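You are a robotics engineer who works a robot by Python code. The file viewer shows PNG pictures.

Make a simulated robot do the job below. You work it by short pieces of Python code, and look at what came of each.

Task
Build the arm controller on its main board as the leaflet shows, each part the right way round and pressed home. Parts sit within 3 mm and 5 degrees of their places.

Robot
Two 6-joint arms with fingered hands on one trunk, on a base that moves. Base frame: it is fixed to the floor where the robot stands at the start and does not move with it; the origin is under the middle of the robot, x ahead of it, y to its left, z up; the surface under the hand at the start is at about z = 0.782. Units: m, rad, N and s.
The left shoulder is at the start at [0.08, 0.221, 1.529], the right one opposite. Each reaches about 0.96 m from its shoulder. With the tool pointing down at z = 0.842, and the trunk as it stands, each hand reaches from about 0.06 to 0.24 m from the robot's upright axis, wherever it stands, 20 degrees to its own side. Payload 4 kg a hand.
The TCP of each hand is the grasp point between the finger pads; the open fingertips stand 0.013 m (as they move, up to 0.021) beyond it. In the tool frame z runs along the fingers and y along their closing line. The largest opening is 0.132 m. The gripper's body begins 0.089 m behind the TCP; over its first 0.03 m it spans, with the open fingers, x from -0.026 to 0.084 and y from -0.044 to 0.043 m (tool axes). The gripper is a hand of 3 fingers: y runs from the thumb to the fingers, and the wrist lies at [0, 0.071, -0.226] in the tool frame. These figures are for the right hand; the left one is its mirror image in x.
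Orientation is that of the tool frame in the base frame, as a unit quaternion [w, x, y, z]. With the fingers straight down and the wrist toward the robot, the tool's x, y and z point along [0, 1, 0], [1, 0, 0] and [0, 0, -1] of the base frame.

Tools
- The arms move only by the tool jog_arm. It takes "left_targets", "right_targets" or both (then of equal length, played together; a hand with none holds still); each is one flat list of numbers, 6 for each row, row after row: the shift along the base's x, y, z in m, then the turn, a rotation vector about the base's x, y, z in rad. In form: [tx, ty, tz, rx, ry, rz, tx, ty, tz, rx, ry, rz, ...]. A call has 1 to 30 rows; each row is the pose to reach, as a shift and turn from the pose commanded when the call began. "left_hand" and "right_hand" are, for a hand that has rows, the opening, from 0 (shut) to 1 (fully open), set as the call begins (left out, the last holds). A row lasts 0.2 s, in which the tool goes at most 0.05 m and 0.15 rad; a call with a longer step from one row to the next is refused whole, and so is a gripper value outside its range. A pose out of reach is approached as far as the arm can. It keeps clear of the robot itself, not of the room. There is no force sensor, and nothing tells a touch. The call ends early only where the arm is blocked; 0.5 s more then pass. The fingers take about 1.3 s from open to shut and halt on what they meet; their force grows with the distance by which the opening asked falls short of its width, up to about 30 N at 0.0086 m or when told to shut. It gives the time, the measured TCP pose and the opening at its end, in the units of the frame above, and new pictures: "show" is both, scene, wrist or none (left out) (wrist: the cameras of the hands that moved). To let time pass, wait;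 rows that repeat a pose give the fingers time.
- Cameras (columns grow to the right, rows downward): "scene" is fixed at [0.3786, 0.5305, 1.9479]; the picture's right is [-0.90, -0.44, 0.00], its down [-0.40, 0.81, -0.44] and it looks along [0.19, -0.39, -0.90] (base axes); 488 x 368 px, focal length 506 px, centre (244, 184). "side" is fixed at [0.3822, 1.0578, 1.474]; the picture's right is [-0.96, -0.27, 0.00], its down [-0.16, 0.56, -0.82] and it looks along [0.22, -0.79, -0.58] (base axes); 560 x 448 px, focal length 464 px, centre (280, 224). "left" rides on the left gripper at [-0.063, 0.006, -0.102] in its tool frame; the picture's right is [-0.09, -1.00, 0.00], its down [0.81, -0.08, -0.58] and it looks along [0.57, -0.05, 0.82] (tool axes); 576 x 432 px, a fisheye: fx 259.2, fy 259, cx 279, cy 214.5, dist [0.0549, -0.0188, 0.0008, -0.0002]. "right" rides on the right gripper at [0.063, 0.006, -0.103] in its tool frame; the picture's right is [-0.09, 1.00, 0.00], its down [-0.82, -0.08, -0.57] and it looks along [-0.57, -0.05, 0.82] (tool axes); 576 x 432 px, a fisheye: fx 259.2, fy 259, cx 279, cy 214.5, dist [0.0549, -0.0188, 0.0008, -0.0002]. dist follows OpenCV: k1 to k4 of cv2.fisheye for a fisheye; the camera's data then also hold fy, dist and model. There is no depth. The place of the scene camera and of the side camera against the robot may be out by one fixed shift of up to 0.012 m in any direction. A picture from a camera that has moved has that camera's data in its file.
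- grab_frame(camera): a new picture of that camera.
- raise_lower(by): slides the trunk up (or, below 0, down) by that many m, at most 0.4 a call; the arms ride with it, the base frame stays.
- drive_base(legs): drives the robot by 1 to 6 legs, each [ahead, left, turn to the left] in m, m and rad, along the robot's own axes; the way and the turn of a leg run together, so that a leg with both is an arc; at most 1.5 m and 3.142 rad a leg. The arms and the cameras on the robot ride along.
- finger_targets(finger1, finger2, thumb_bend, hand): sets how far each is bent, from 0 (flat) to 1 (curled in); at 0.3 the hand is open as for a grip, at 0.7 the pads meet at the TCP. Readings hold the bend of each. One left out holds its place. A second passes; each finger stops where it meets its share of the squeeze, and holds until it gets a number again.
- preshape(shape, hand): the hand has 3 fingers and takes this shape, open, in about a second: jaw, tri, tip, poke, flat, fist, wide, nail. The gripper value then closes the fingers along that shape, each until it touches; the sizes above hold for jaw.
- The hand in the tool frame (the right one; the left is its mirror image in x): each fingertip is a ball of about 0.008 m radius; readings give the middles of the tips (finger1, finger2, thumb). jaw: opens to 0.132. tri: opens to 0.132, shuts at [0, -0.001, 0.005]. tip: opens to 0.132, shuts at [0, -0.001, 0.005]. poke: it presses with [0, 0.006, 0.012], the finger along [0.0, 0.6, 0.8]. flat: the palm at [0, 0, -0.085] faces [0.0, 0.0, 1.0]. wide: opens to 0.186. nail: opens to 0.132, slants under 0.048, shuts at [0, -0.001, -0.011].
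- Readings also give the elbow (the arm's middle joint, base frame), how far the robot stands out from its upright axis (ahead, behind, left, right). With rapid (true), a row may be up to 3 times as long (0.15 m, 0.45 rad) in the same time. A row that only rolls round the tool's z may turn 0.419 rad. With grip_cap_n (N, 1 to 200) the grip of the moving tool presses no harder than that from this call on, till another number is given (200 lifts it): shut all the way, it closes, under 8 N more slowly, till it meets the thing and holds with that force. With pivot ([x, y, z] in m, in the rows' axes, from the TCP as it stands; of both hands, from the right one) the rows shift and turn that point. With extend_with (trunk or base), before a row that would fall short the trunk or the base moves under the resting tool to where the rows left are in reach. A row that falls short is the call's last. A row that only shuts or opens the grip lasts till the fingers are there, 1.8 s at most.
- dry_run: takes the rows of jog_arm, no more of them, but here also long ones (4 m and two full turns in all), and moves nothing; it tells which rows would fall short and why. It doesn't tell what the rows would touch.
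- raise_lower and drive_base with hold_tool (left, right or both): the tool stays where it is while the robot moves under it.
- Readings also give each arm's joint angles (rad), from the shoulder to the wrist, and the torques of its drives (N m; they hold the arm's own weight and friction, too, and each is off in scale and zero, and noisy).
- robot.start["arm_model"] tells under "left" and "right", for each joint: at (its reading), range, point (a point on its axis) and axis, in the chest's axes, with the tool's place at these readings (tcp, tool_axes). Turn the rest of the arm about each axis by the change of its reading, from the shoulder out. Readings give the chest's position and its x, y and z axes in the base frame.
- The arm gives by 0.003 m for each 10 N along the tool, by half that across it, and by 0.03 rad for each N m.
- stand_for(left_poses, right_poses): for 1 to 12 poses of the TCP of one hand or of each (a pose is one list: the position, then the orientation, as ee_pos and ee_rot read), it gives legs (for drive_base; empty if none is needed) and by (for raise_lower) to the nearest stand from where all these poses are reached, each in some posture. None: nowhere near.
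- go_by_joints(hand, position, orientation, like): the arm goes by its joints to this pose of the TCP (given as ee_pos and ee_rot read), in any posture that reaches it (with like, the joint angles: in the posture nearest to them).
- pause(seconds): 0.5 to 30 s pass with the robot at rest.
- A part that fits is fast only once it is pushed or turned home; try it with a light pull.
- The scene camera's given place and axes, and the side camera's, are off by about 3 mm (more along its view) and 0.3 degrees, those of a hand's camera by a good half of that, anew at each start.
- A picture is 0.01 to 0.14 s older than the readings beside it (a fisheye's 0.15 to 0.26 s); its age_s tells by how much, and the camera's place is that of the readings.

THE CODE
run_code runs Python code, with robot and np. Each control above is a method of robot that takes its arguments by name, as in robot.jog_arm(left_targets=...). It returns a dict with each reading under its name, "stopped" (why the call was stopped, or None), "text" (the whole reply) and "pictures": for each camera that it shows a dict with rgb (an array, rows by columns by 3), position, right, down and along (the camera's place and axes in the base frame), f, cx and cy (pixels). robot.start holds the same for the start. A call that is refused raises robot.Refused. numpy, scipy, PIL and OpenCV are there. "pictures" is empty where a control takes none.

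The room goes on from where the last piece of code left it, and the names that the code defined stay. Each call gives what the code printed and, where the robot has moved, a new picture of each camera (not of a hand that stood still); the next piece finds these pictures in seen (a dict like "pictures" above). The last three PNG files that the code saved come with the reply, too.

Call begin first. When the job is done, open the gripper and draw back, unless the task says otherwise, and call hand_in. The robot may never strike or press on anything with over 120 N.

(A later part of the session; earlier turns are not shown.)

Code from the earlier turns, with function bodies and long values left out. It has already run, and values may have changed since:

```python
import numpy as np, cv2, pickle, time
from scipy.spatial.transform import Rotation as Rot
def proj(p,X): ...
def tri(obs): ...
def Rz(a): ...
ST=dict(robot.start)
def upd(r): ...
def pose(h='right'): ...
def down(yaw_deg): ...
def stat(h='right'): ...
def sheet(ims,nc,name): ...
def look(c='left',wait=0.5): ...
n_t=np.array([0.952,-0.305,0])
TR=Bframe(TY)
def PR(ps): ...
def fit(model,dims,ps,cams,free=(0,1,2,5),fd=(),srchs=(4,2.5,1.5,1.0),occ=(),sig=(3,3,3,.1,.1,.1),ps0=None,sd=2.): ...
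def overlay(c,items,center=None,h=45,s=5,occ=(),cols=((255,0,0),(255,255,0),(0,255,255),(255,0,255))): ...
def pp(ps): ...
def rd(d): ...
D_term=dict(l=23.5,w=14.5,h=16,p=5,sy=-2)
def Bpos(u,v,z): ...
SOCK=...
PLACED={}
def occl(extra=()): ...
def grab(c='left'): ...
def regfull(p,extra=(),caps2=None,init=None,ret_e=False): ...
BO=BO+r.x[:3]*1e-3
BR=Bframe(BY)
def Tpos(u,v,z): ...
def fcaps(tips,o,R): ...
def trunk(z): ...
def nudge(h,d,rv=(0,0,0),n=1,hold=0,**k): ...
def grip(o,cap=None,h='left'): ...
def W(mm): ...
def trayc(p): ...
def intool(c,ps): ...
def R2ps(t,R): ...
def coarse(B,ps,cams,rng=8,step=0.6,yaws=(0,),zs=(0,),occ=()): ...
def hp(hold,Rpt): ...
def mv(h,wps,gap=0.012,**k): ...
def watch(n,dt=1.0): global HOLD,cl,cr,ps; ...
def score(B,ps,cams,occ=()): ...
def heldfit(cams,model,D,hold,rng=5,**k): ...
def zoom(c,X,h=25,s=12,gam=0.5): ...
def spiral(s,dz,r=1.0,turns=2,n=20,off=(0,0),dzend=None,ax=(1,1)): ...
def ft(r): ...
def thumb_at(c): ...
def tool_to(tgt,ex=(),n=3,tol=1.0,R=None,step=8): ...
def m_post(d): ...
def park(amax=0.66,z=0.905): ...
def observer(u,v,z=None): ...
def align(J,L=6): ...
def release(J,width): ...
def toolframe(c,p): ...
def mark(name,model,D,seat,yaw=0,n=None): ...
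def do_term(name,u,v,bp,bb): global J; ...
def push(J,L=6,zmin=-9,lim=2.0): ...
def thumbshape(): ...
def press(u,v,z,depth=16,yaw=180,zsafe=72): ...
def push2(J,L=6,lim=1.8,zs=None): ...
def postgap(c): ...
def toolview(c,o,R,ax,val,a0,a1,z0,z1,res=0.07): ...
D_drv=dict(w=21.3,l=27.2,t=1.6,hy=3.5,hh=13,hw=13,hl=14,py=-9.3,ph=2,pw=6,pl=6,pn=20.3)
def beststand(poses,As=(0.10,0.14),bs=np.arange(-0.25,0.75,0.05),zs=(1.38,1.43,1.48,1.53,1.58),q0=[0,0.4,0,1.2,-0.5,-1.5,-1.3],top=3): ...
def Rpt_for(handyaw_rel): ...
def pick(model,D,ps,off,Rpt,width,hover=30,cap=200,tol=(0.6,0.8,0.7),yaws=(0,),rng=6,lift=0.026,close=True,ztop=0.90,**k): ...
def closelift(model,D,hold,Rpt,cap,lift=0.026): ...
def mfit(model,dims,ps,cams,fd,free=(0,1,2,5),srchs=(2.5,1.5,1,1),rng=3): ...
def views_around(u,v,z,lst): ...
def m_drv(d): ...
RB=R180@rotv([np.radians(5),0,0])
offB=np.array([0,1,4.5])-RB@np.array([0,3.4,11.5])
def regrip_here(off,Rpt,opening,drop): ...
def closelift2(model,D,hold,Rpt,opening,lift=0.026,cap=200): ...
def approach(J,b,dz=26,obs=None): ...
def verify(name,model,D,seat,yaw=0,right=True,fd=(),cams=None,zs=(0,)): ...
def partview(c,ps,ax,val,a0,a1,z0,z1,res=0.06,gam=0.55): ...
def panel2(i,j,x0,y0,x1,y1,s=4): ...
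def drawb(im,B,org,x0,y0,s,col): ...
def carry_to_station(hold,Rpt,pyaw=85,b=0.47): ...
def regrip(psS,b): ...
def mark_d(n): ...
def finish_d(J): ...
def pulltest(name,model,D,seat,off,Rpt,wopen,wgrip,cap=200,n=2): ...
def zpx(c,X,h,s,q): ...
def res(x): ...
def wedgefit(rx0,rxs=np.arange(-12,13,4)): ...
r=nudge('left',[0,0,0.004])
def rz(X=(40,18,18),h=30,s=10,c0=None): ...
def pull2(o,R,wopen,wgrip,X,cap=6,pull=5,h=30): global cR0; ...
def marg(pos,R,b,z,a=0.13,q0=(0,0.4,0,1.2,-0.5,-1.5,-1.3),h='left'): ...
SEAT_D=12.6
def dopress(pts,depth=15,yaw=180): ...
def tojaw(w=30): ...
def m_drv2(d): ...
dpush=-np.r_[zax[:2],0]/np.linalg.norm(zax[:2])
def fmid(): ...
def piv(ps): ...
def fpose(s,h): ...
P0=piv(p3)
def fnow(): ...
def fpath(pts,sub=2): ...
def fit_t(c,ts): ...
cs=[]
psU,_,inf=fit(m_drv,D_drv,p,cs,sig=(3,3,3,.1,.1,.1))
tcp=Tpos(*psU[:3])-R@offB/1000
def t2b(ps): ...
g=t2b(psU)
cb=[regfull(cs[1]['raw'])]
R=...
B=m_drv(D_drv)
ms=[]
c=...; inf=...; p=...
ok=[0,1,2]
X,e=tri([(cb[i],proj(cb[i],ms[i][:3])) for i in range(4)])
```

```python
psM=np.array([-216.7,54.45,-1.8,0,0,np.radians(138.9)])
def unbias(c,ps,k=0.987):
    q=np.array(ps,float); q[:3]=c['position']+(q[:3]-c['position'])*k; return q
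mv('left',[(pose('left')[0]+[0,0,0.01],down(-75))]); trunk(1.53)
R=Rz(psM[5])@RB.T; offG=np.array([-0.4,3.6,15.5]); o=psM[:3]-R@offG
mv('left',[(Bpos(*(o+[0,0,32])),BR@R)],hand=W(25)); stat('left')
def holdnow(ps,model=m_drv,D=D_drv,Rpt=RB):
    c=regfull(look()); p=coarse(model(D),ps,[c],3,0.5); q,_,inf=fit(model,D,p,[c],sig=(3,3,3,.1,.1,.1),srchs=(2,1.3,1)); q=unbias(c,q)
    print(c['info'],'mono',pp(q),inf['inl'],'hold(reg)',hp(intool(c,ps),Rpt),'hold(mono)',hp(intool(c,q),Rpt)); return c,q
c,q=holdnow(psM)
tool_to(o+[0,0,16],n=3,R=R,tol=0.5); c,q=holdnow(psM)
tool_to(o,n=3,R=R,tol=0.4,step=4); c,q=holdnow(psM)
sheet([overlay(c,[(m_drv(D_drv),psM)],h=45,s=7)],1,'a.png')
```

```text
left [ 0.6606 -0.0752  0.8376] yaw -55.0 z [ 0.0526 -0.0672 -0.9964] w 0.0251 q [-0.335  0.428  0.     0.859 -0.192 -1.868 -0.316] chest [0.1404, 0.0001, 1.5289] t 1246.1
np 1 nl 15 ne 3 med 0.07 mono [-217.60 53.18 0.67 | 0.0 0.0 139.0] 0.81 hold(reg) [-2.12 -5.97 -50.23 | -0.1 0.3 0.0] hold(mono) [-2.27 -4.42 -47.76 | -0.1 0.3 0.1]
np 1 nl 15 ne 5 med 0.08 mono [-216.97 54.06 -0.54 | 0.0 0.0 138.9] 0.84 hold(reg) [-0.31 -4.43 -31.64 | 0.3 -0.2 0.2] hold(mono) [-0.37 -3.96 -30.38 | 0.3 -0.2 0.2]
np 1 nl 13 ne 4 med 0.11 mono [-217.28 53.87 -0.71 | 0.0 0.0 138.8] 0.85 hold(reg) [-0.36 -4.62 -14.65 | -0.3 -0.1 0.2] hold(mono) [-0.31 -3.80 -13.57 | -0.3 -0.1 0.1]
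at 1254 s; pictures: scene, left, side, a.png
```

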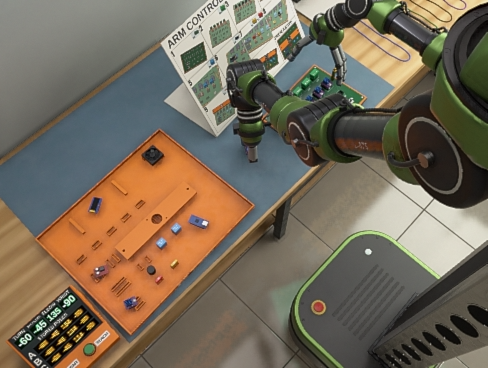

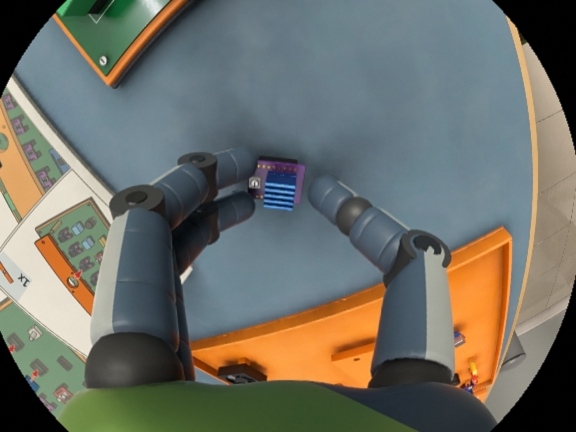

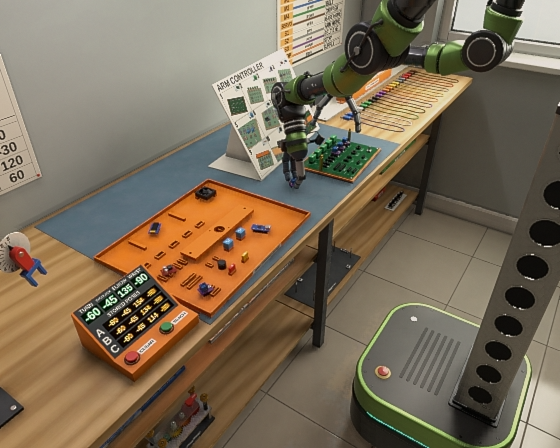

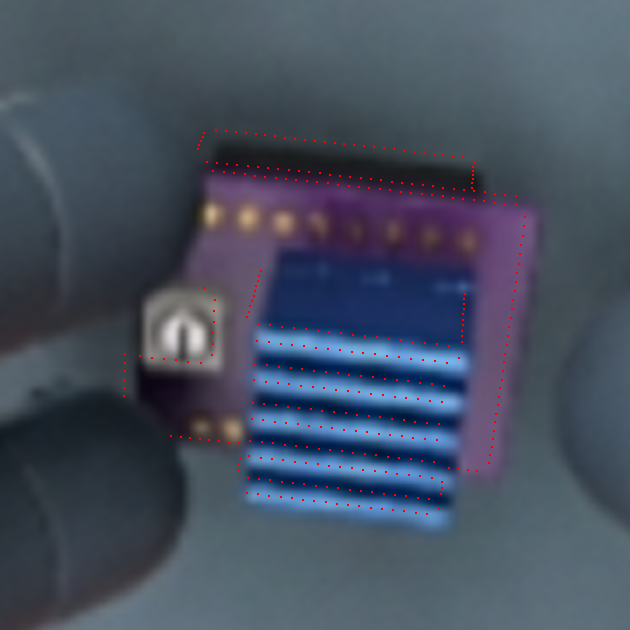

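```python
def seehold(model,D,hold,Rpt,rng=3,yaws=(-9,-6,-3,0,3,6,9),k=0.987,sig=(2,2,1.5,.08,.08,.08),h=45):
    c=trayc(look()); o,R=toolframe(c,c['raw']); p0=R2ps(o+R@hold[0],R@hold[1]); p0=unbias(c,p0,1/k)
    p=coarse(model(D),p0,[c],rng,0.5,yaws=yaws)
    q,d,inf=heldfit([c],model,D,intool(c,p),1,sig=sig); im=overlay(c,[(model(D),q)],h=h,s=int(300/h)); q=unbias(c,q,k); hold=intool(c,q)
    print('held',pp(q),hp(hold,Rpt),inf,ST['left_grip_width'],(np.array(ST['left_fingertips'])*1000).round(1).tolist()); return hold,im,q,inf
nudge('left',[0,0,0.0012]); c,q=holdnow(psM); hold=intool(c,q)
grip(W(8),7); upd(robot.pause(seconds=1.5)); print(ST['left_grip_width'],ST['left_fingertips'])
nudge('left',[0,0,0.008],n=4)
hold,im1,q,inf=seehold(m_drv,D_drv,hold,RB)
upd(robot.pause(seconds=2)); hold,im2,q,inf=seehold(m_drv,D_drv,hold,RB); sheet([im1,im2],2,'a.png')
```

```text
np 1 nl 13 ne 4 med 0.07 mono [-217.18 53.93 -0.81 | 0.0 0.0 139.0] 0.84 hold(reg) [-0.43 -4.93 -15.41 | -0.4 -0.1 0.1] hold(mono) [-0.42 -4.21 -14.42 | -0.4 -0.1 0.3]
0.0159 [[-0.0119, 0.0151, 0.0051], [0.0116, 0.0159, 0.0049], [-0.0001, -0.0152, 0.0033]]
held [320.96 -52.51 14.00 | 2.6 0.1 140.5] [-0.59 -0.73 -13.69 | 2.2 0.0 -0.1] {'n': 239, 'inl': 0.93, 'med': 0.19, 'sc': 0.82} 0.0159 [[-11.9, 15.1, 5.1], [11.6, 15.9, 4.9], [-0.1, -15.2, 3.3]]
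held [321.06 -52.39 14.05 | 2.6 0.0 140.6] [-0.61 -0.74 -13.64 | 2.2 -0.0 0.0] {'n': 240, 'inl': 0.91, 'med': 0.18, 'sc': 0.81} 0.0159 [[-11.9, 15.1, 5.1], [11.6, 15.9, 4.9], [-0.1, -15.2, 3.3]]
at 1262 s; pictures: scene, left, side, a.png
```

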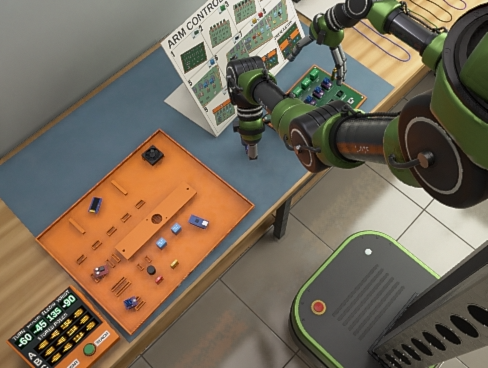

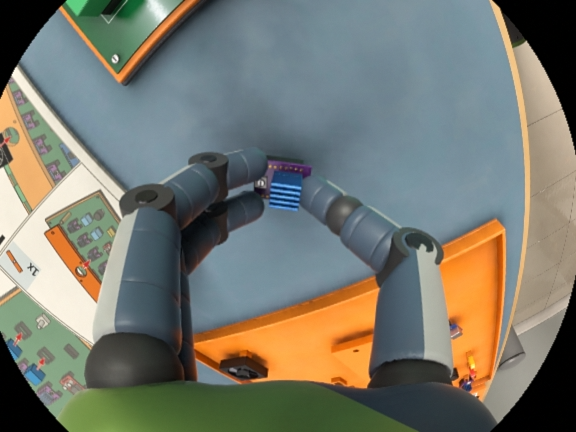

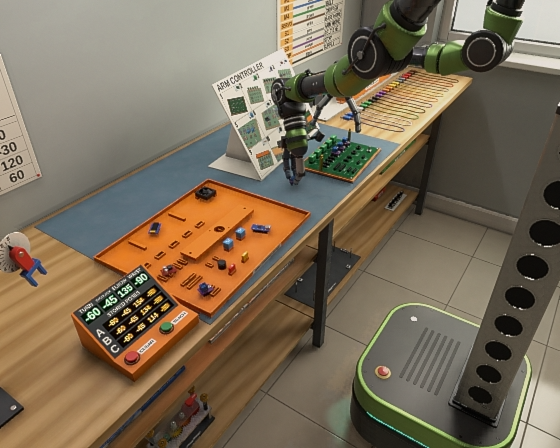

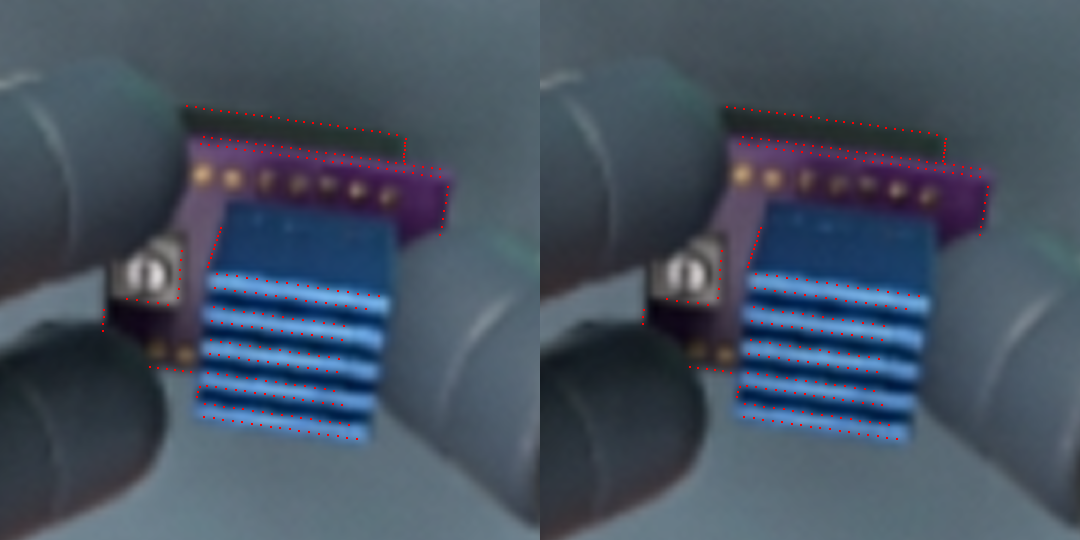

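```python
print('PCB front top edge in tool',hold[0]+hold[1]@[0,-14,0],'back',hold[0]+hold[1]@[0,14,0],'sink top back',hold[0]+hold[1]@[0,10.3,13.6])
nudge('left',[0,0,-0.008],n=4); grip(W(25),7); upd(robot.pause(seconds=1))
def servo2(model,D,ps,off,Rpt,tol=(0.35,0.6,0.5),n=6,k=0.987,rng=3,yaws=(0,),gain=0.75,sig=(3,3,3,.1,.1,.1),free=(0,1,2,5),level=False):
    # bring the tool to: part origin at -off (part axes), Rpt; ps is the true pose in the tray frame
    for i in range(n):
        c=trayc(look()); p=coarse(model(D),unbias(c,ps,1/k),[c],rng,0.5,yaws=yaws); rng=min(rng,2.5); yaws=(0,)
        q,_,inf=fit(model,D,p,[c],free=free,sig=sig,srchs=(2,1.3,1)); ps=unbias(c,q,k); assert inf['inl']>0.45,inf
        o,R=toolframe(c,c['raw']); Rp=Rz(ps[5]) if level else PR(ps); Rt=Rp@Rpt.T; ot=ps[:3]-Rp@np.array(off,float); d=ot-o; rv=Rot.from_matrix(Rt@R.T).as_rotvec(); e=Rp.T@d
        if (np.abs(e)<tol).all() and np.linalg.norm(rv)<0.02: break
        if i==n-1: print('not converged'); break
        g=1. if np.linalg.norm(d)>4 else gain
        nudge('left',TR@d*g/1000,TR@rv*g,n=int(max(1,np.ceil(np.linalg.norm(d)/5),np.ceil(np.linalg.norm(rv)/0.06))))
    print('servo',i,pp(ps),'err',e.round(2),np.degrees(rv).round(1),inf); return intool(c,ps),overlay(c,[(model(D),q)],h=50,s=6),ps
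q[2]-=7; q[3:5]=0
offD=np.array([0.4,5.6,15.7])
hold,im,ps=servo2(m_drv,D_drv,q,offD,RB,rng=4); print(hold[0],hold[0]+hold[1]@[0,-14,0])
grip(W(8),7); upd(robot.pause(seconds=1.5)); print(ST['left_grip_width'],ST['left_fingertips'])
nudge('left',[0,0,0.008],n=4)
hold,im1,q,inf=seehold(m_drv,D_drv,hold,RB)
upd(robot.pause(seconds=2)); hold,im2,q,inf=seehold(m_drv,D_drv,hold,RB); sheet([im,im1,im2],3,'a.png')
```

```text
PCB front top edge in tool [-0.6102 13.4359 15.4073] back [ -0.6141 -14.344   11.9037] sink top back [-0.6148 -8.9713 -1.1265]
not converged
servo 5 [320.88 -50.94 4.92 | 0.0 0.0 141.3] err [  0.87  -4.84 -20.92] [ 0.6 -0.4  0.7] {'n': 294, 'inl': 0.81, 'med': 0.24}
[ 1.2692 -1.1691  5.1482] [ 1.4497 12.7905  6.1956]
0.0303 [[-0.0121, 0.0192, 0.0054], [0.0123, 0.0191, 0.0054], [0.0001, -0.0204, 0.0019]]
held [320.98 -49.99 6.32 | 0.2 0.1 142.0] [1.05 0.94 -5.65 | 0.2 -0.1 1.6] {'n': 296, 'inl': 0.8, 'med': 0.22, 'sc': 0.73} 0.0285 [[-12.1, 19.2, 5.4], [12.3, 19.1, 5.4], [0.1, -21.9, 3.0]]
held [321.01 -49.97 6.39 | 0.3 0.1 142.2] [1.02 0.90 -5.59 | 0.3 -0.1 1.7] {'n': 294, 'inl': 0.82, 'med': 0.19, 'sc': 0.73} 0.0285 [[-12.1, 19.2, 5.4], [12.3, 19.1, 5.4], [0.1, -21.1, 3.4]]
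Traceback (most recent call last):
  File "code130", line 21, in <module>
    upd(robot.pause(seconds=2)); hold,im2,q,inf=seehold(m_drv,D_drv,hold,RB); sheet([im,im1,im2],3,'a.png')
                                                                              ~~~~~^^^^^^^^^^^^^^^^^^^^^^^^
  File "code12", line 22, in sheet
    Image.fromarray(np.vstack([np.hstack(ims[i:i+nc]) for i in range(0,len(ims),nc)])).save(name)
                               ~~~~~~~~~^^^^^^^^^^^^^
ValueError: all the input array dimensions except for the concatenation axis must match exactly, but along dimension 0, the array at index 0 has size 600 and the array at index 1 has size 540
at 1279 s; pictures: scene, left, side
```

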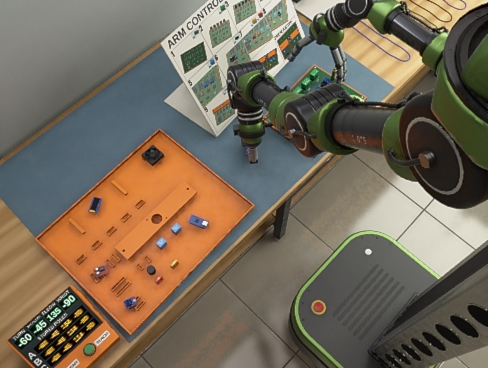

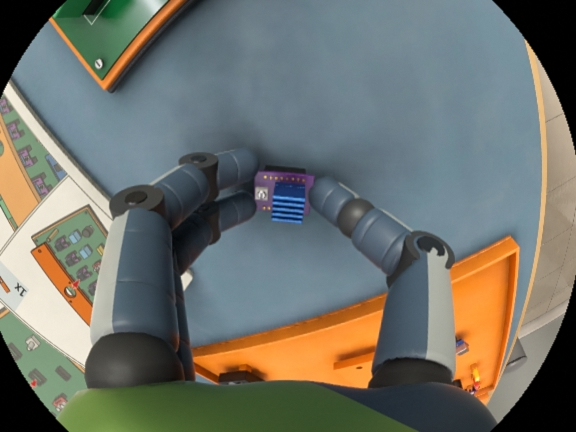

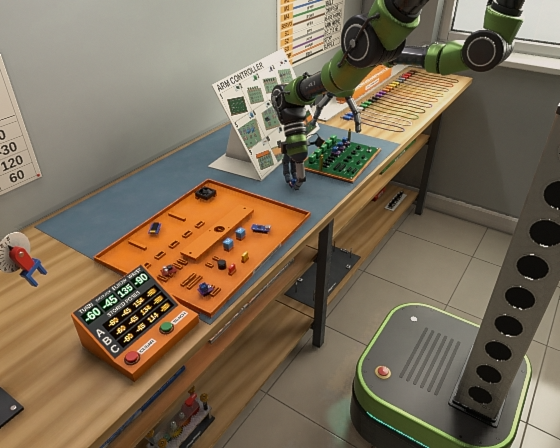

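```python
print(ST['text']); print(r['text'][:10])
p,R=pose('left'); print('TCP above mat',(p[2]-0.782)*1000)
```

```text
taken
clock: 944
TCP above mat 14.000000000000012
at 1279 s; pictures: none, as the robot has not moved
```

```python
print(ST['left_joint torques'],ST['left_joint angles'],ST['stopped'])
print(robot.dry_run(left_targets=[0,0,0.001,0,0,0])['text'])
```

```text
[-0.98, 15.13, -0.71, 4.5, 0.5, 0.36, -0.2] [-0.339, 0.569, 0.0, 0.478, -0.175, -1.632, -0.271] None
every row is in reach
left fingertips at the last pose, as now bent (base frame): [[0.659, -0.103, 0.793], [0.678, -0.089, 0.793], [0.646, -0.063, 0.791]]
at 1279 s; pictures: scene, side
```

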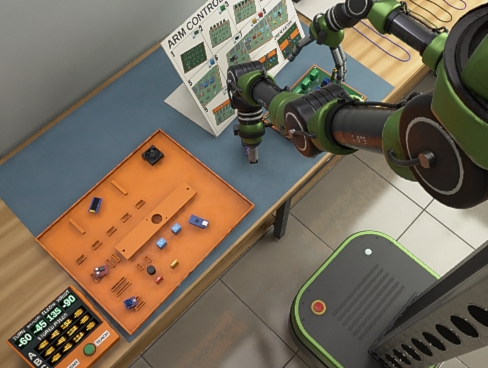

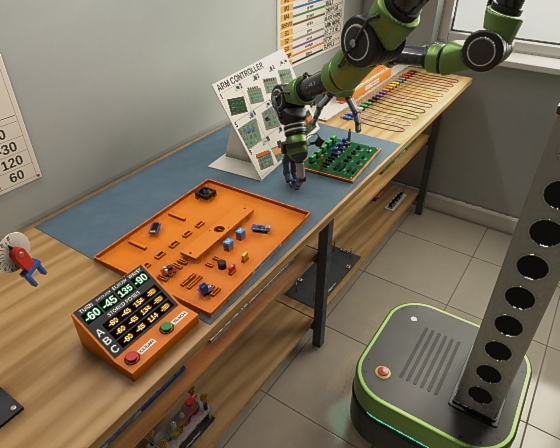

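```python
def servo2(model,D,ps,off,Rpt,tol=(0.35,0.6,0.5),n=6,k=0.987,rng=3,yaws=(0,),gain=0.75,sig=(3,3,3,.1,.1,.1),free=(0,1,2,5),level=False,maxd=22):
    # off: part origin in the TOOL frame; ps is the true pose in the tray frame
    last=None
    for i in range(n):
        c=trayc(look()); p=coarse(model(D),unbias(c,ps,1/k),[c],rng,0.5,yaws=yaws); rng=min(rng,2.5); yaws=(0,)
        q,_,inf=fit(model,D,p,[c],free=free,sig=sig,srchs=(2,1.3,1)); ps=unbias(c,q,k); assert inf['inl']>0.45,inf
        o,R=toolframe(c,c['raw']); Rp=Rz(ps[5]) if level else PR(ps); Rt=Rp@Rpt.T; ot=ps[:3]-Rt@np.array(off,float); d=ot-o; rv=Rot.from_matrix(Rt@R.T).as_rotvec(); e=Rt.T@d
        if (np.abs(e)<tol).all() and np.linalg.norm(rv)<0.02: break
        if i==n-1: print('not converged'); break
        assert np.linalg.norm(d)<maxd and off[2]>0,d
        assert last is None or last[2]>-2 or d[2]>min(-1.5,0.6*last[2]),('not following',last,d)
        g=1. if np.linalg.norm(d)>4 else gain; last=d
        nudge('left',TR@d*g/1000,TR@rv*g,n=int(max(1,np.ceil(np.linalg.norm(d)/5),np.ceil(np.linalg.norm(rv)/0.06))))
    print('servo',i,pp(ps),'err',e.round(2),np.degrees(rv).round(1),inf); return intool(c,ps),overlay(c,[(model(D),q)],h=45,s=6),ps
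nudge('left',[0,0,0.012],n=6); print(ST['left_joint torques'])
hold,im1,q,inf=seehold(m_drv,D_drv,hold,RB)
upd(robot.pause(seconds=3)); hold,im2,q,inf=seehold(m_drv,D_drv,hold,RB); sheet([im1,im2],2,'a.png'); print(hold[0])
```

```text
[0.14, 16.29, -0.7, 6.16, -0.23, -0.59, -0.07]
held [322.18 -50.97 14.42 | 1.0 -0.3 143.1] [0.92 0.45 -5.94 | 1.4 -0.6 2.5] {'n': 304, 'inl': 0.85, 'med': 0.19, 'sc': 0.77} 0.0267 [[-12.7, 20.1, 5.0], [12.4, 19.3, 5.1], [0.1, -21.1, 3.4]]
held [322.05 -50.96 14.23 | 1.1 -0.3 143.1] [0.96 0.44 -6.03 | 1.5 -0.6 2.5] {'n': 304, 'inl': 0.86, 'med': 0.19, 'sc': 0.77} 0.0267 [[-12.7, 20.1, 5.0], [12.4, 19.3, 5.1], [0.1, -21.1, 3.4]]
[ 0.9634 -0.967   5.969 ]
at 1284 s; pictures: scene, left, side, a.png
```

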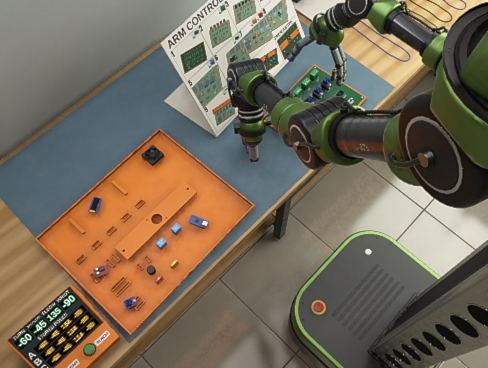

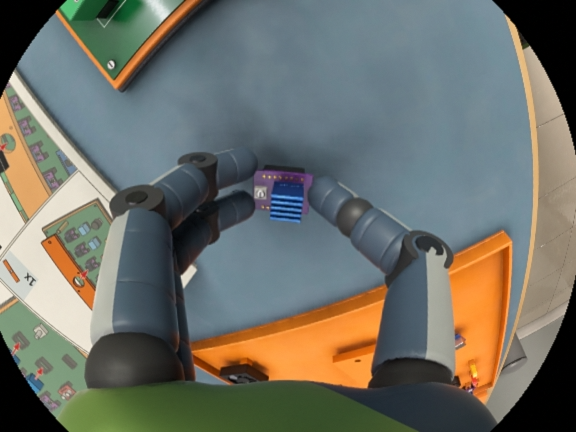

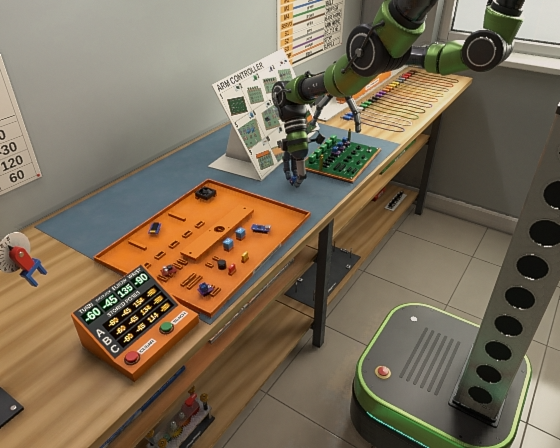

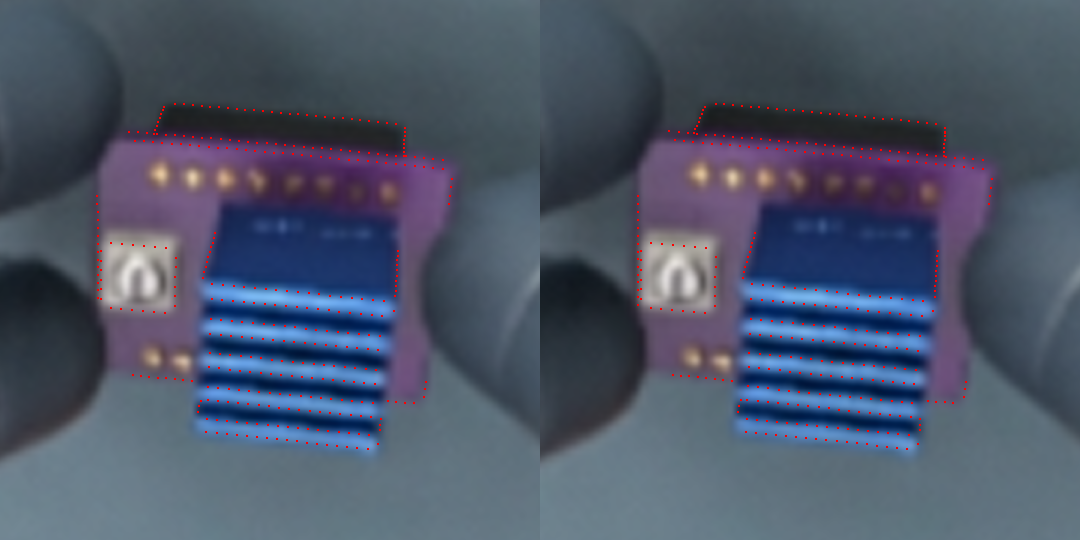

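```python
p,R=pose('left'); p=p+[0,0,0.006]
mv('left',[(p,Rz(np.radians(-50))@R)],astep=0.06); trunk(1.48)
Rt=BR@hold[1].T
mv('left',[(p-n_t*0.03,Rt)],astep=0.06); stat('left')
hold,im1,q,inf=seehold(m_drv,D_drv,hold,RB); sheet([im1],1,'a.png')
```

```text
left [ 0.6286 -0.0703  0.8115] yaw 164.1 z [-0.1035  0.0344 -0.994 ] w 0.0266 q [-0.375  0.038  0.     1.449 -0.278 -0.956 -2.639] chest [0.14, 0.0007, 1.4827] t 1295.0
held [323.71 -82.39 19.67 | 0.1 0.1 2.0] [1.06 0.38 -5.97 | 1.3 -0.3 2.3] {'n': 299, 'inl': 0.87, 'med': 0.2, 'sc': 0.76} 0.0266 [[-12.7, 20.1, 5.0], [12.4, 19.3, 5.1], [0.1, -21.1, 3.4]]
at 1295 s; pictures: scene, left, side, a.png
```

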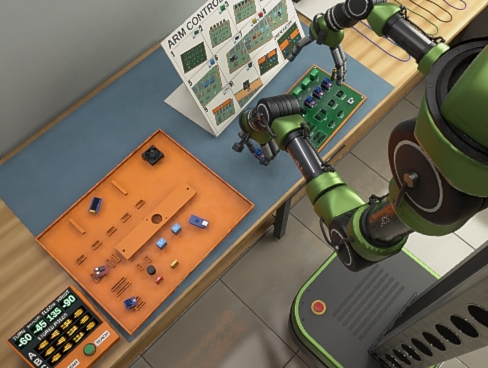

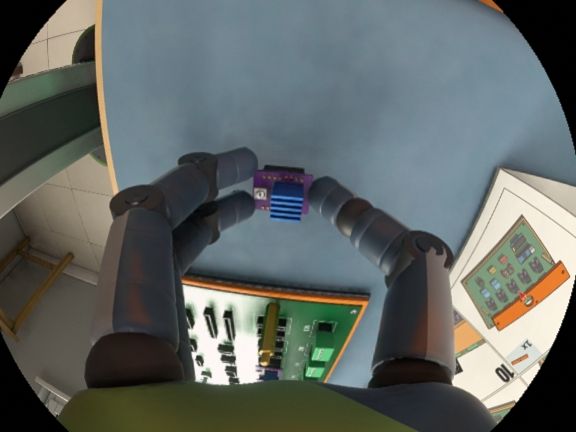

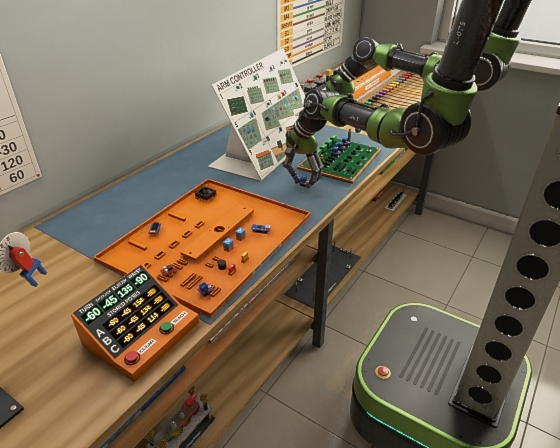

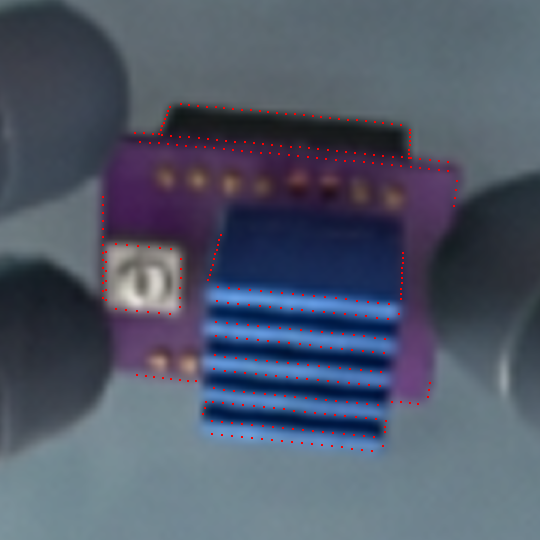

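```python
def capgap(o,R,tips,boxes,shr=1.3):
    best=[]
    for a,b,r in fcaps(tips,o,R):
        g=99
        for t in np.linspace(0,1,10):
            x=a+(b-a)*t
            for B_ in boxes:
                d=np.abs(x-B_['c'])-B_['h']
                if B_.get('cyl'): d=np.array([np.hypot(*(x-B_['c'])[:2])-B_['h'][0],d[2]])
                g=min(g,np.linalg.norm(np.maximum(d,0))-r+shr)
        best.append(g)
    return np.array(best).reshape(3,3).min(1).round(1)
print(rd(D_term)); print([(b['c'],b['h']) for b in PLACED['t1']])
R=hold[1].T; o=np.array([-40,18,SEAT_D])-R@hold[0]
for dz in(0,2,4): print(dz,capgap(o+[0,0,dz],R,ST['left_fingertips'],SOCK+occl()))
J=Job('d1',m_drv,D_drv,hold,RB,10.4,SEAT_D)
def goJ(J,dz=24,via=None,zc=None):
    p,R0=pose('left'); R=BR@Rz(J.yaw)@J.hold[1].T; u,v=J.uv; tcp=Bpos(u,v,J.seat+dz)-R@J.hold[0]/1000
    zc=zc or Bpos(0,0,78)[2]; w=[(p*[1,1,0]+[0,0,zc],R0)]
    w+=[(tcp*[1,1,0]+[0,0,zc],R)]
    mv('left',w,step=0.02,astep=0.07); mv('left',[(tcp,R)],step=0.01); J.est=None; J.n=0; J.see(rng=3)
goJ(J,24); align(J); J.show()
```

```text
{'l': 23.0, 'w': 14.4, 'h': 16.1, 'p': 5.0, 'sy': -2.05}
[(array([-40.  ,  62.1 ,  16.05]), array([11.5 ,  7.2 ,  8.05]))]
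0 [ 3.5  3.1 -1. ]
2 [4.9 4.6 0. ]
4 [6.5 6.1 1.2]
  d1 tip err [ 0.61 -1.11] dz 21.51 ang [-0.1  0.2  0. ] | cmd err [ 0.61 -1.11] dz 21.5| inl 0.72 hold [2.01 0.26 -7.64 | 1.2 -0.1 2.3]
  d1 tip err [1.13 0.35] dz 14.59 ang [ 0.1  0.  -0.3] | cmd err [1.13 0.35] dz 14.6| inl 0.71 hold [1.26 0.30 -6.50 | 1.2 -0.1 2.4]
  d1 tip err [-1.67 -0.11] dz 9.06 ang [0.3 1.  0.7] | cmd err [-0.83 -0.05] dz 9.3| inl 0.70 hold [1.06 0.35 -6.47 | 1.5 0.7 2.9]
  d1 tip err [ 0.4  -0.01] dz 10.56 ang [ 0.6 -1.2 -0.4] | cmd err [ 0.13 -0.  ] dz 10.7| inl 0.74 hold [1.40 0.33 -6.44 | 2.0 -0.8 2.2]
at 1304 s; pictures: scene, left, side, a.png
```

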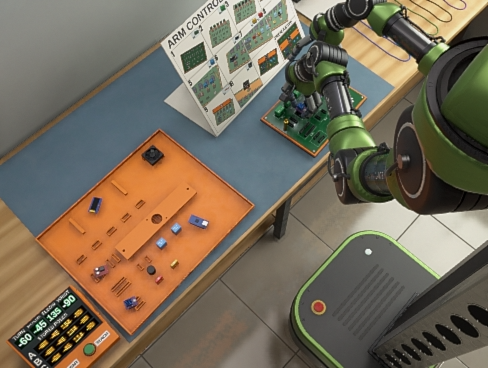

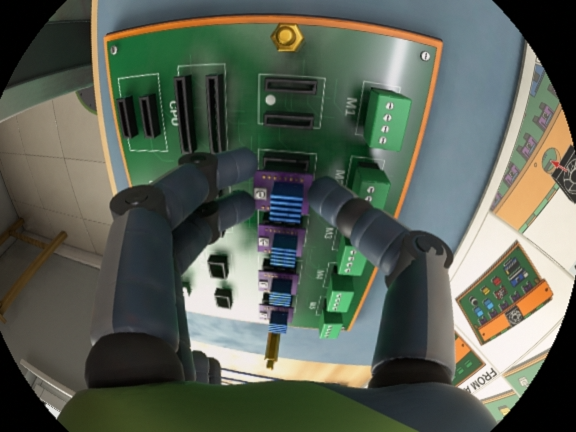

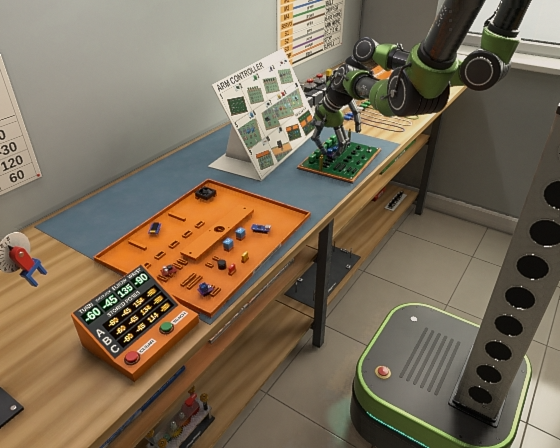

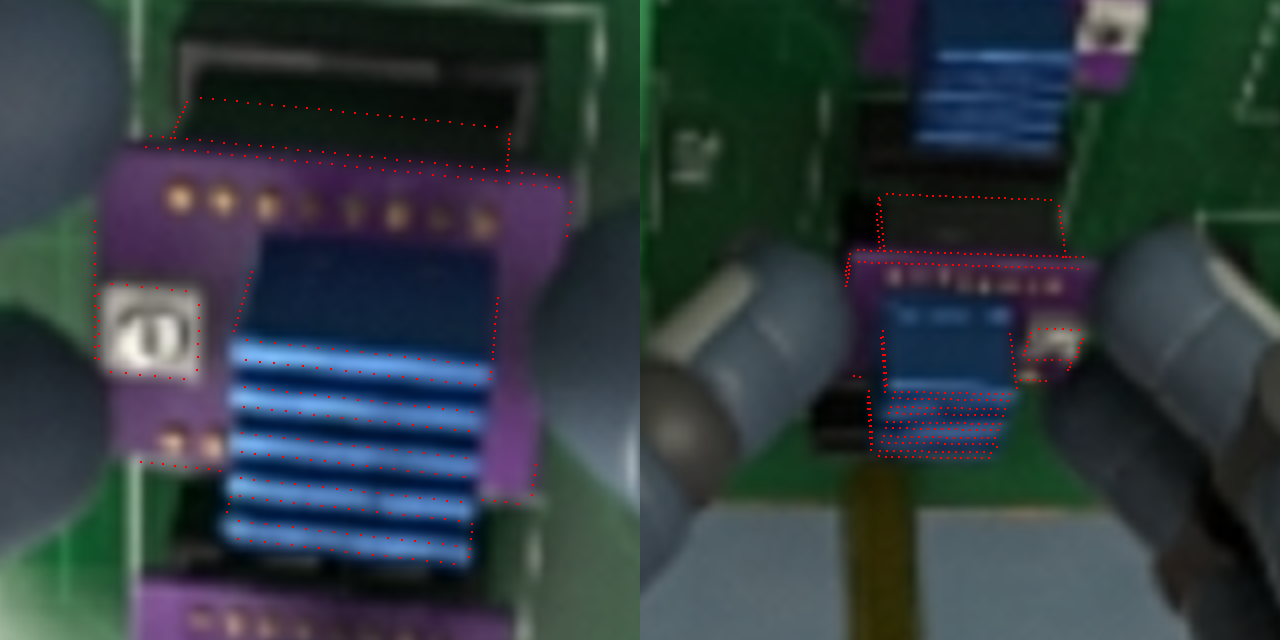

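```python
J.cmd(8.5,rot=0.4); J.see()
J.cmd(9.5,rot=0.0); J.see()
J.cmd(4.0,step=1.0); J.see(free=False)
if np.abs(J.err).max()<1.2 and J.dz<5.3:
    J.cmd(1.5,step=1.0); J.see(free=False)
J.show()
```

```text
d1 tip err [0.14 0.01] dz 8.43 ang [ 0.3 -0.4 -0.1] | cmd err [0.04 0.  ] dz 8.5| inl 0.70 hold [1.41 0.37 -6.60 | 2.1 -0.4 2.6]
  d1 tip err [0.21 0.25] dz 10.04 ang [ 0.4 -1.1 -0.2] | cmd err [0.06 0.07] dz 9.7| inl 0.71 hold [1.30 0.34 -6.18 | 2.2 -1.1 2.5]
  d1 tip err [ 0.44 -0.95] dz 4.07 ang [ 0.6 -0.2 -0.2] | cmd err [0. 0.] dz 4.0| inl 0.72 hold [2.08 -0.75 -7.45 | 2.1 -0.2 2.5]
  d1 tip err [ 0.7  -0.42] dz 3.61 ang [2.2 0.2 0.5] | cmd err [0. 0.] dz 1.5| inl 0.70 hold [2.25 -0.78 -7.22 | 3.3 0.2 3.1]
at 1310 s; pictures: scene, left, side, a.png
```

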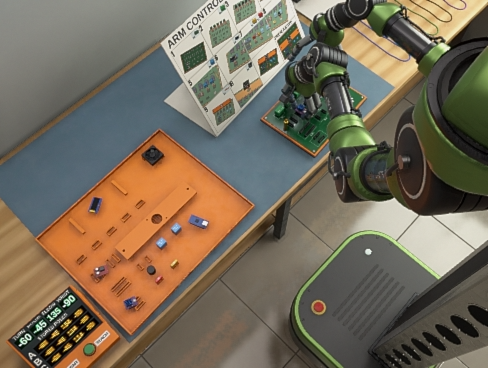

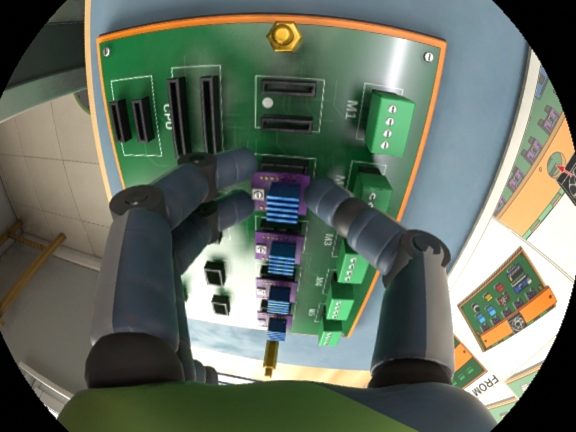

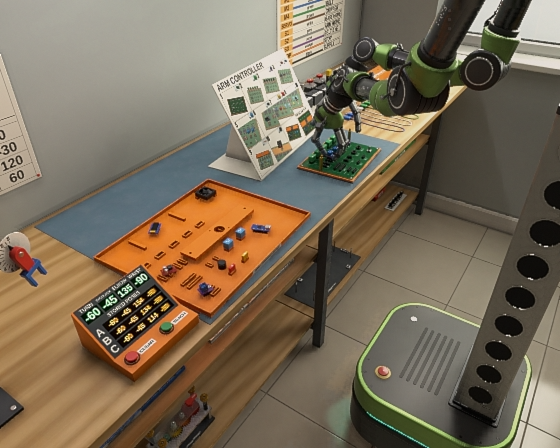

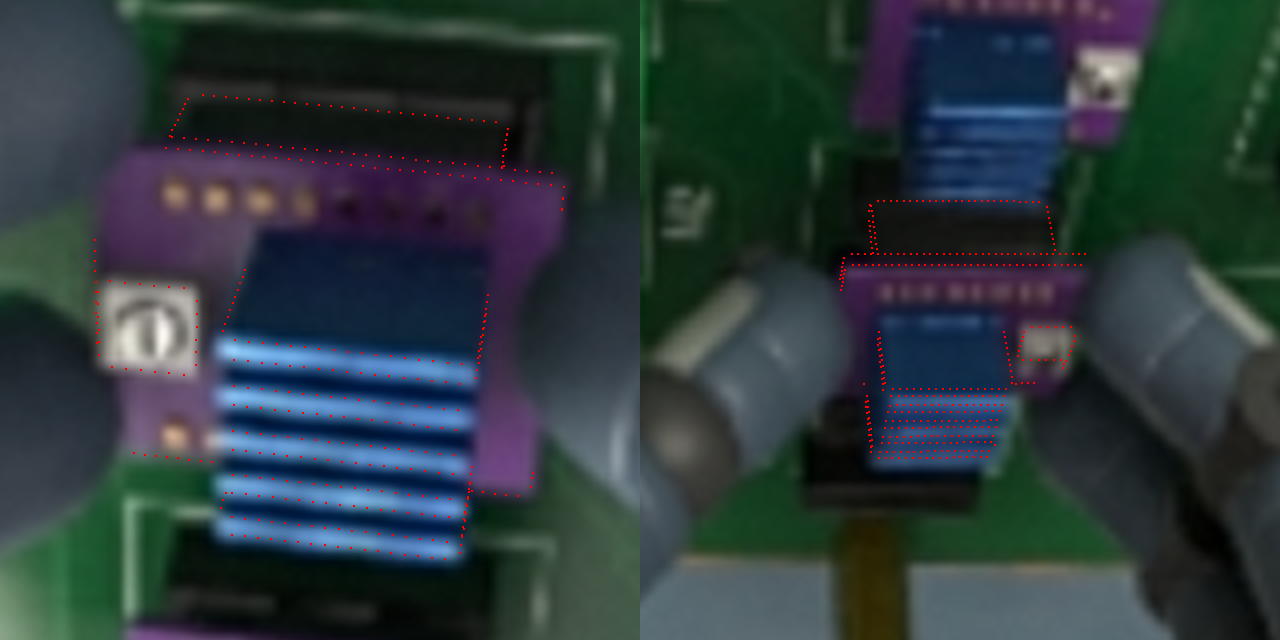

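```python
D0=dict(D_drv); D2=dict(D_drv,w=21.85,l=27.7,hh=13.45,hw=12.95,hl=13.85)
best=[]
for dz in(0,1,2):
    q,d,inf=fit(m_drv,D2,J.ps+[-0.6*dz,0,dz,0,0,0],[J.cl,J.cr,J.cr],free=(0,1,2,3,4,5),sig=(2,2,2,.06,.06,.06),srchs=(2,1.3,1),occ=occl()); print(pp(q-[-40,18,SEAT_D,0,0,0]),inf,round(score(m_drv(D2),q,[J.cl,J.cr],occl()),2))
print(ST['left_fingertips'],ST['left_joint torques'])
o,R=toolframe(J.cl,J.cl['raw']); print(o,capgap(o,R,ST['left_fingertips'],PLACED['t1']))
sheet([zoom(J.cl,np.array([-48,18,9.]),30,10,0.45),zoom(J.cr,np.array([-31,18,9.]),30,10,0.45),zoom(J.cl,np.array([-40,52,24.]),30,10,0.7),zoom(J.cr,np.array([-40,52,24.]),30,10,0.6)],2,'a.png')
```

```text
[0.84 -0.81 3.69 | 2.2 -0.2 0.5] {'n': 862, 'inl': 0.64, 'med': 0.26} 0.59
[0.20 -0.69 4.50 | 2.7 0.4 0.8] {'n': 897, 'inl': 0.61, 'med': 0.33} 0.56
[0.01 -0.72 4.98 | 2.4 -0.2 0.4] {'n': 870, 'inl': 0.69, 'med': 0.27} 0.59
[[-0.0122, 0.0196, 0.0052], [0.0116, 0.021, 0.0066], [0.0, -0.0189, 0.0032]] [-0.16, 11.66, -0.83, 4.55, 0.14, -0.02, 0.04]
[-41.4799  18.2022  23.415 ] [48.  50.6  3. ]
at 1310 s; pictures: a.png
```

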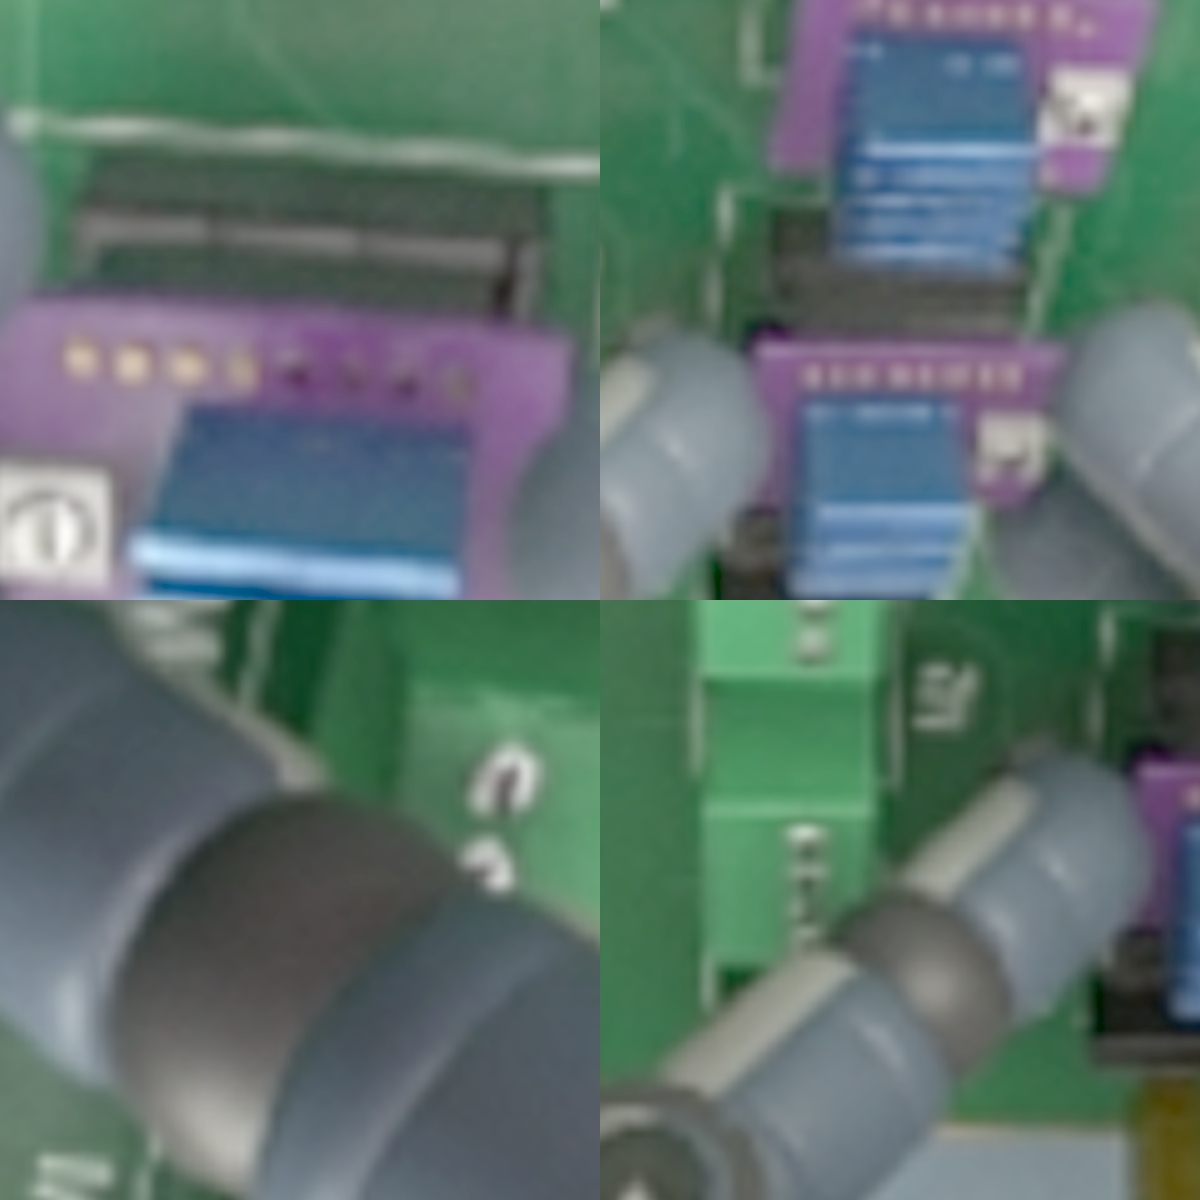

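```python
D_drv=D2; J.D=D2
def tips(): return (np.array(ST['left_fingertips'])[:,1:]*1000).round(1).tolist()
J.cmd(9,step=1.5); J.n=0; J.see(); print(tips(),ST['left_joint torques'])
J.cmd(10,rot=0.7); J.see(); print(tips(),ST['left_joint torques'])
for dz in(8,6.5,5):
    J.cmd(dz,step=1.0); J.see(free=dz>6); print(tips(),ST['left_joint torques'])
J.show()
```

```text
d1 tip err [-0.27 -0.12] dz 7.51 ang [1.2 0.4 0.4] | cmd err [-0.27 -0.12] dz 7.5| inl 0.70 hold [1.60 -0.42 -6.96 | 2.9 0.3 3.1]
[[20.1, 6.4], [20.2, 6.1], [-19.2, 3.3]] [0.3, 15.67, -0.8, 7.31, -0.41, 0.17, -0.04]
  d1 tip err [ 0.52 -0.52] dz 10.91 ang [-0.   0.   0.6] | cmd err [ 0.26 -0.26] dz 10.5| inl 0.78 hold [1.56 -0.41 -6.79 | 2.8 0.0 3.2]
[[20.1, 6.4], [20.2, 6.1], [-19.2, 3.3]] [0.0, 15.59, -0.78, 7.5, -0.43, 0.17, -0.06]
  d1 tip err [-0.19 -0.86] dz 8.28 ang [ 0.2 -0.   0.5] | cmd err [-0.06 -0.29] dz 8.1| inl 0.73 hold [1.62 -0.41 -6.87 | 3.0 -0.1 3.2]
[[20.1, 6.4], [20.2, 6.1], [-19.2, 3.3]] [0.28, 15.52, -0.89, 7.51, -0.39, 0.15, -0.04]
  d1 tip err [0.52 0.21] dz 7.55 ang [0.7 0.1 0.6] | cmd err [0.16 0.06] dz 6.8| inl 0.72 hold [1.54 -0.32 -6.81 | 3.5 0.1 3.3]
[[20.1, 6.4], [20.2, 6.1], [-19.2, 3.3]] [0.24, 15.42, -0.66, 7.63, -0.4, 0.17, -0.05]
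  d1 tip err [-0.25 -0.56] dz 6.02 ang [0.7 0.8 0.5] | cmd err [0. 0.] dz 5.0| inl 0.71 hold [1.47 -0.59 -6.80 | 3.3 0.8 3.3]
[[20.1, 6.4], [20.2, 6.1], [-19.2, 3.3]] [0.74, 14.7, -0.86, 6.83, -0.46, 0.21, -0.04]
at 1317 s; pictures: scene, side, a.png
```

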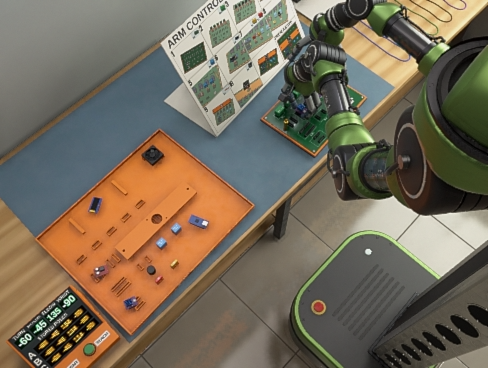

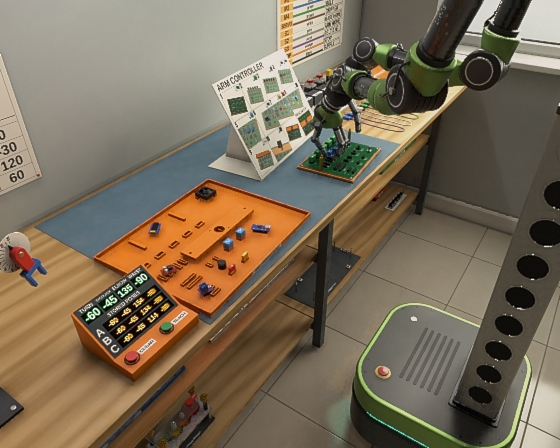

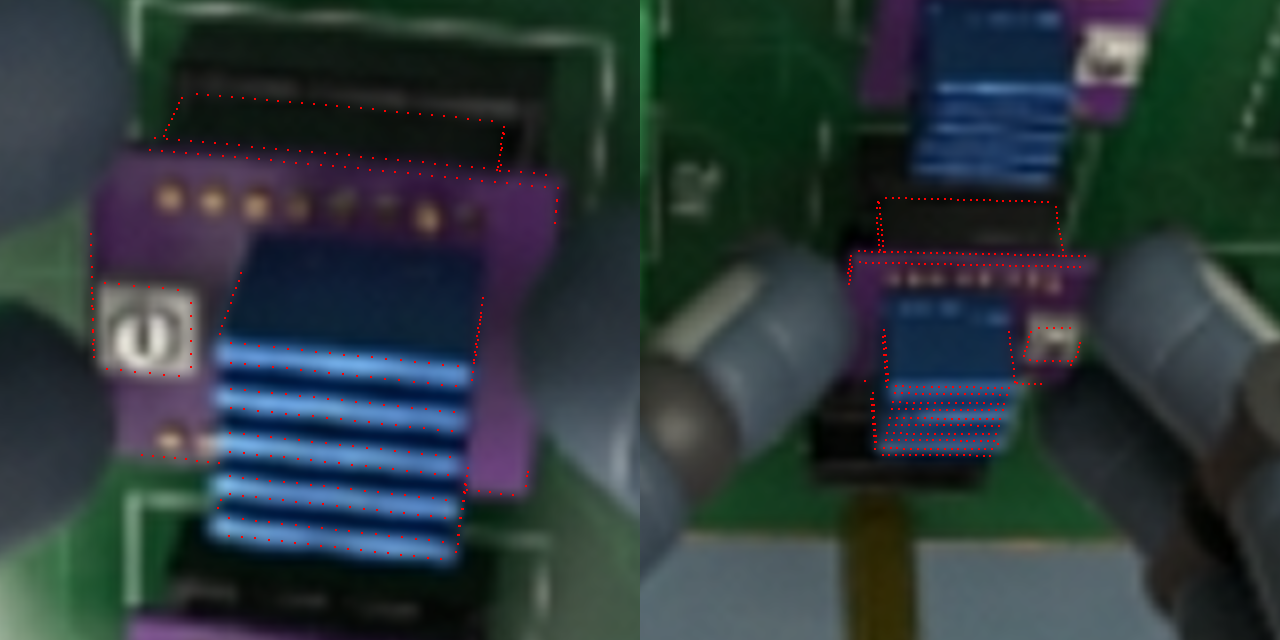

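```python
J.cmd(5,off=(0.2,0.8),step=0.4); J.see(free=False); print(tips(),ST['left_joint torques'])
J.cmd(3.5,off=(0.2,0.8),step=0.5); J.see(free=False); print(tips(),ST['left_joint torques'])
J.show()
```

```text
d1 tip err [-0.4  -0.42] dz 5.09 ang [ 3.4  2.9 -1.7] | cmd err [0.2 0.8] dz 5.0| inl 0.60 hold [2.24 -2.76 -7.35 | 6.1 3.0 1.1]
[[15.6, 4.0], [16.5, 3.7], [-16.5, 2.5]] [-0.69, 14.38, -0.78, 6.84, 0.06, 0.21, 0.12]
  d1 tip err [-1.91 -1.07] dz 5.90 ang [ 7.   4.7 -1.9] | cmd err [0.2 0.8] dz 3.5| inl 0.61 hold [1.08 -4.09 -6.35 | 9.5 4.8 1.0]
[[14.2, 3.7], [16.6, 5.1], [-16.5, 2.5]] [-1.27, 13.27, -0.65, 5.81, 0.31, -0.18, 0.1]
at 1320 s; pictures: scene, left, side, a.png
```

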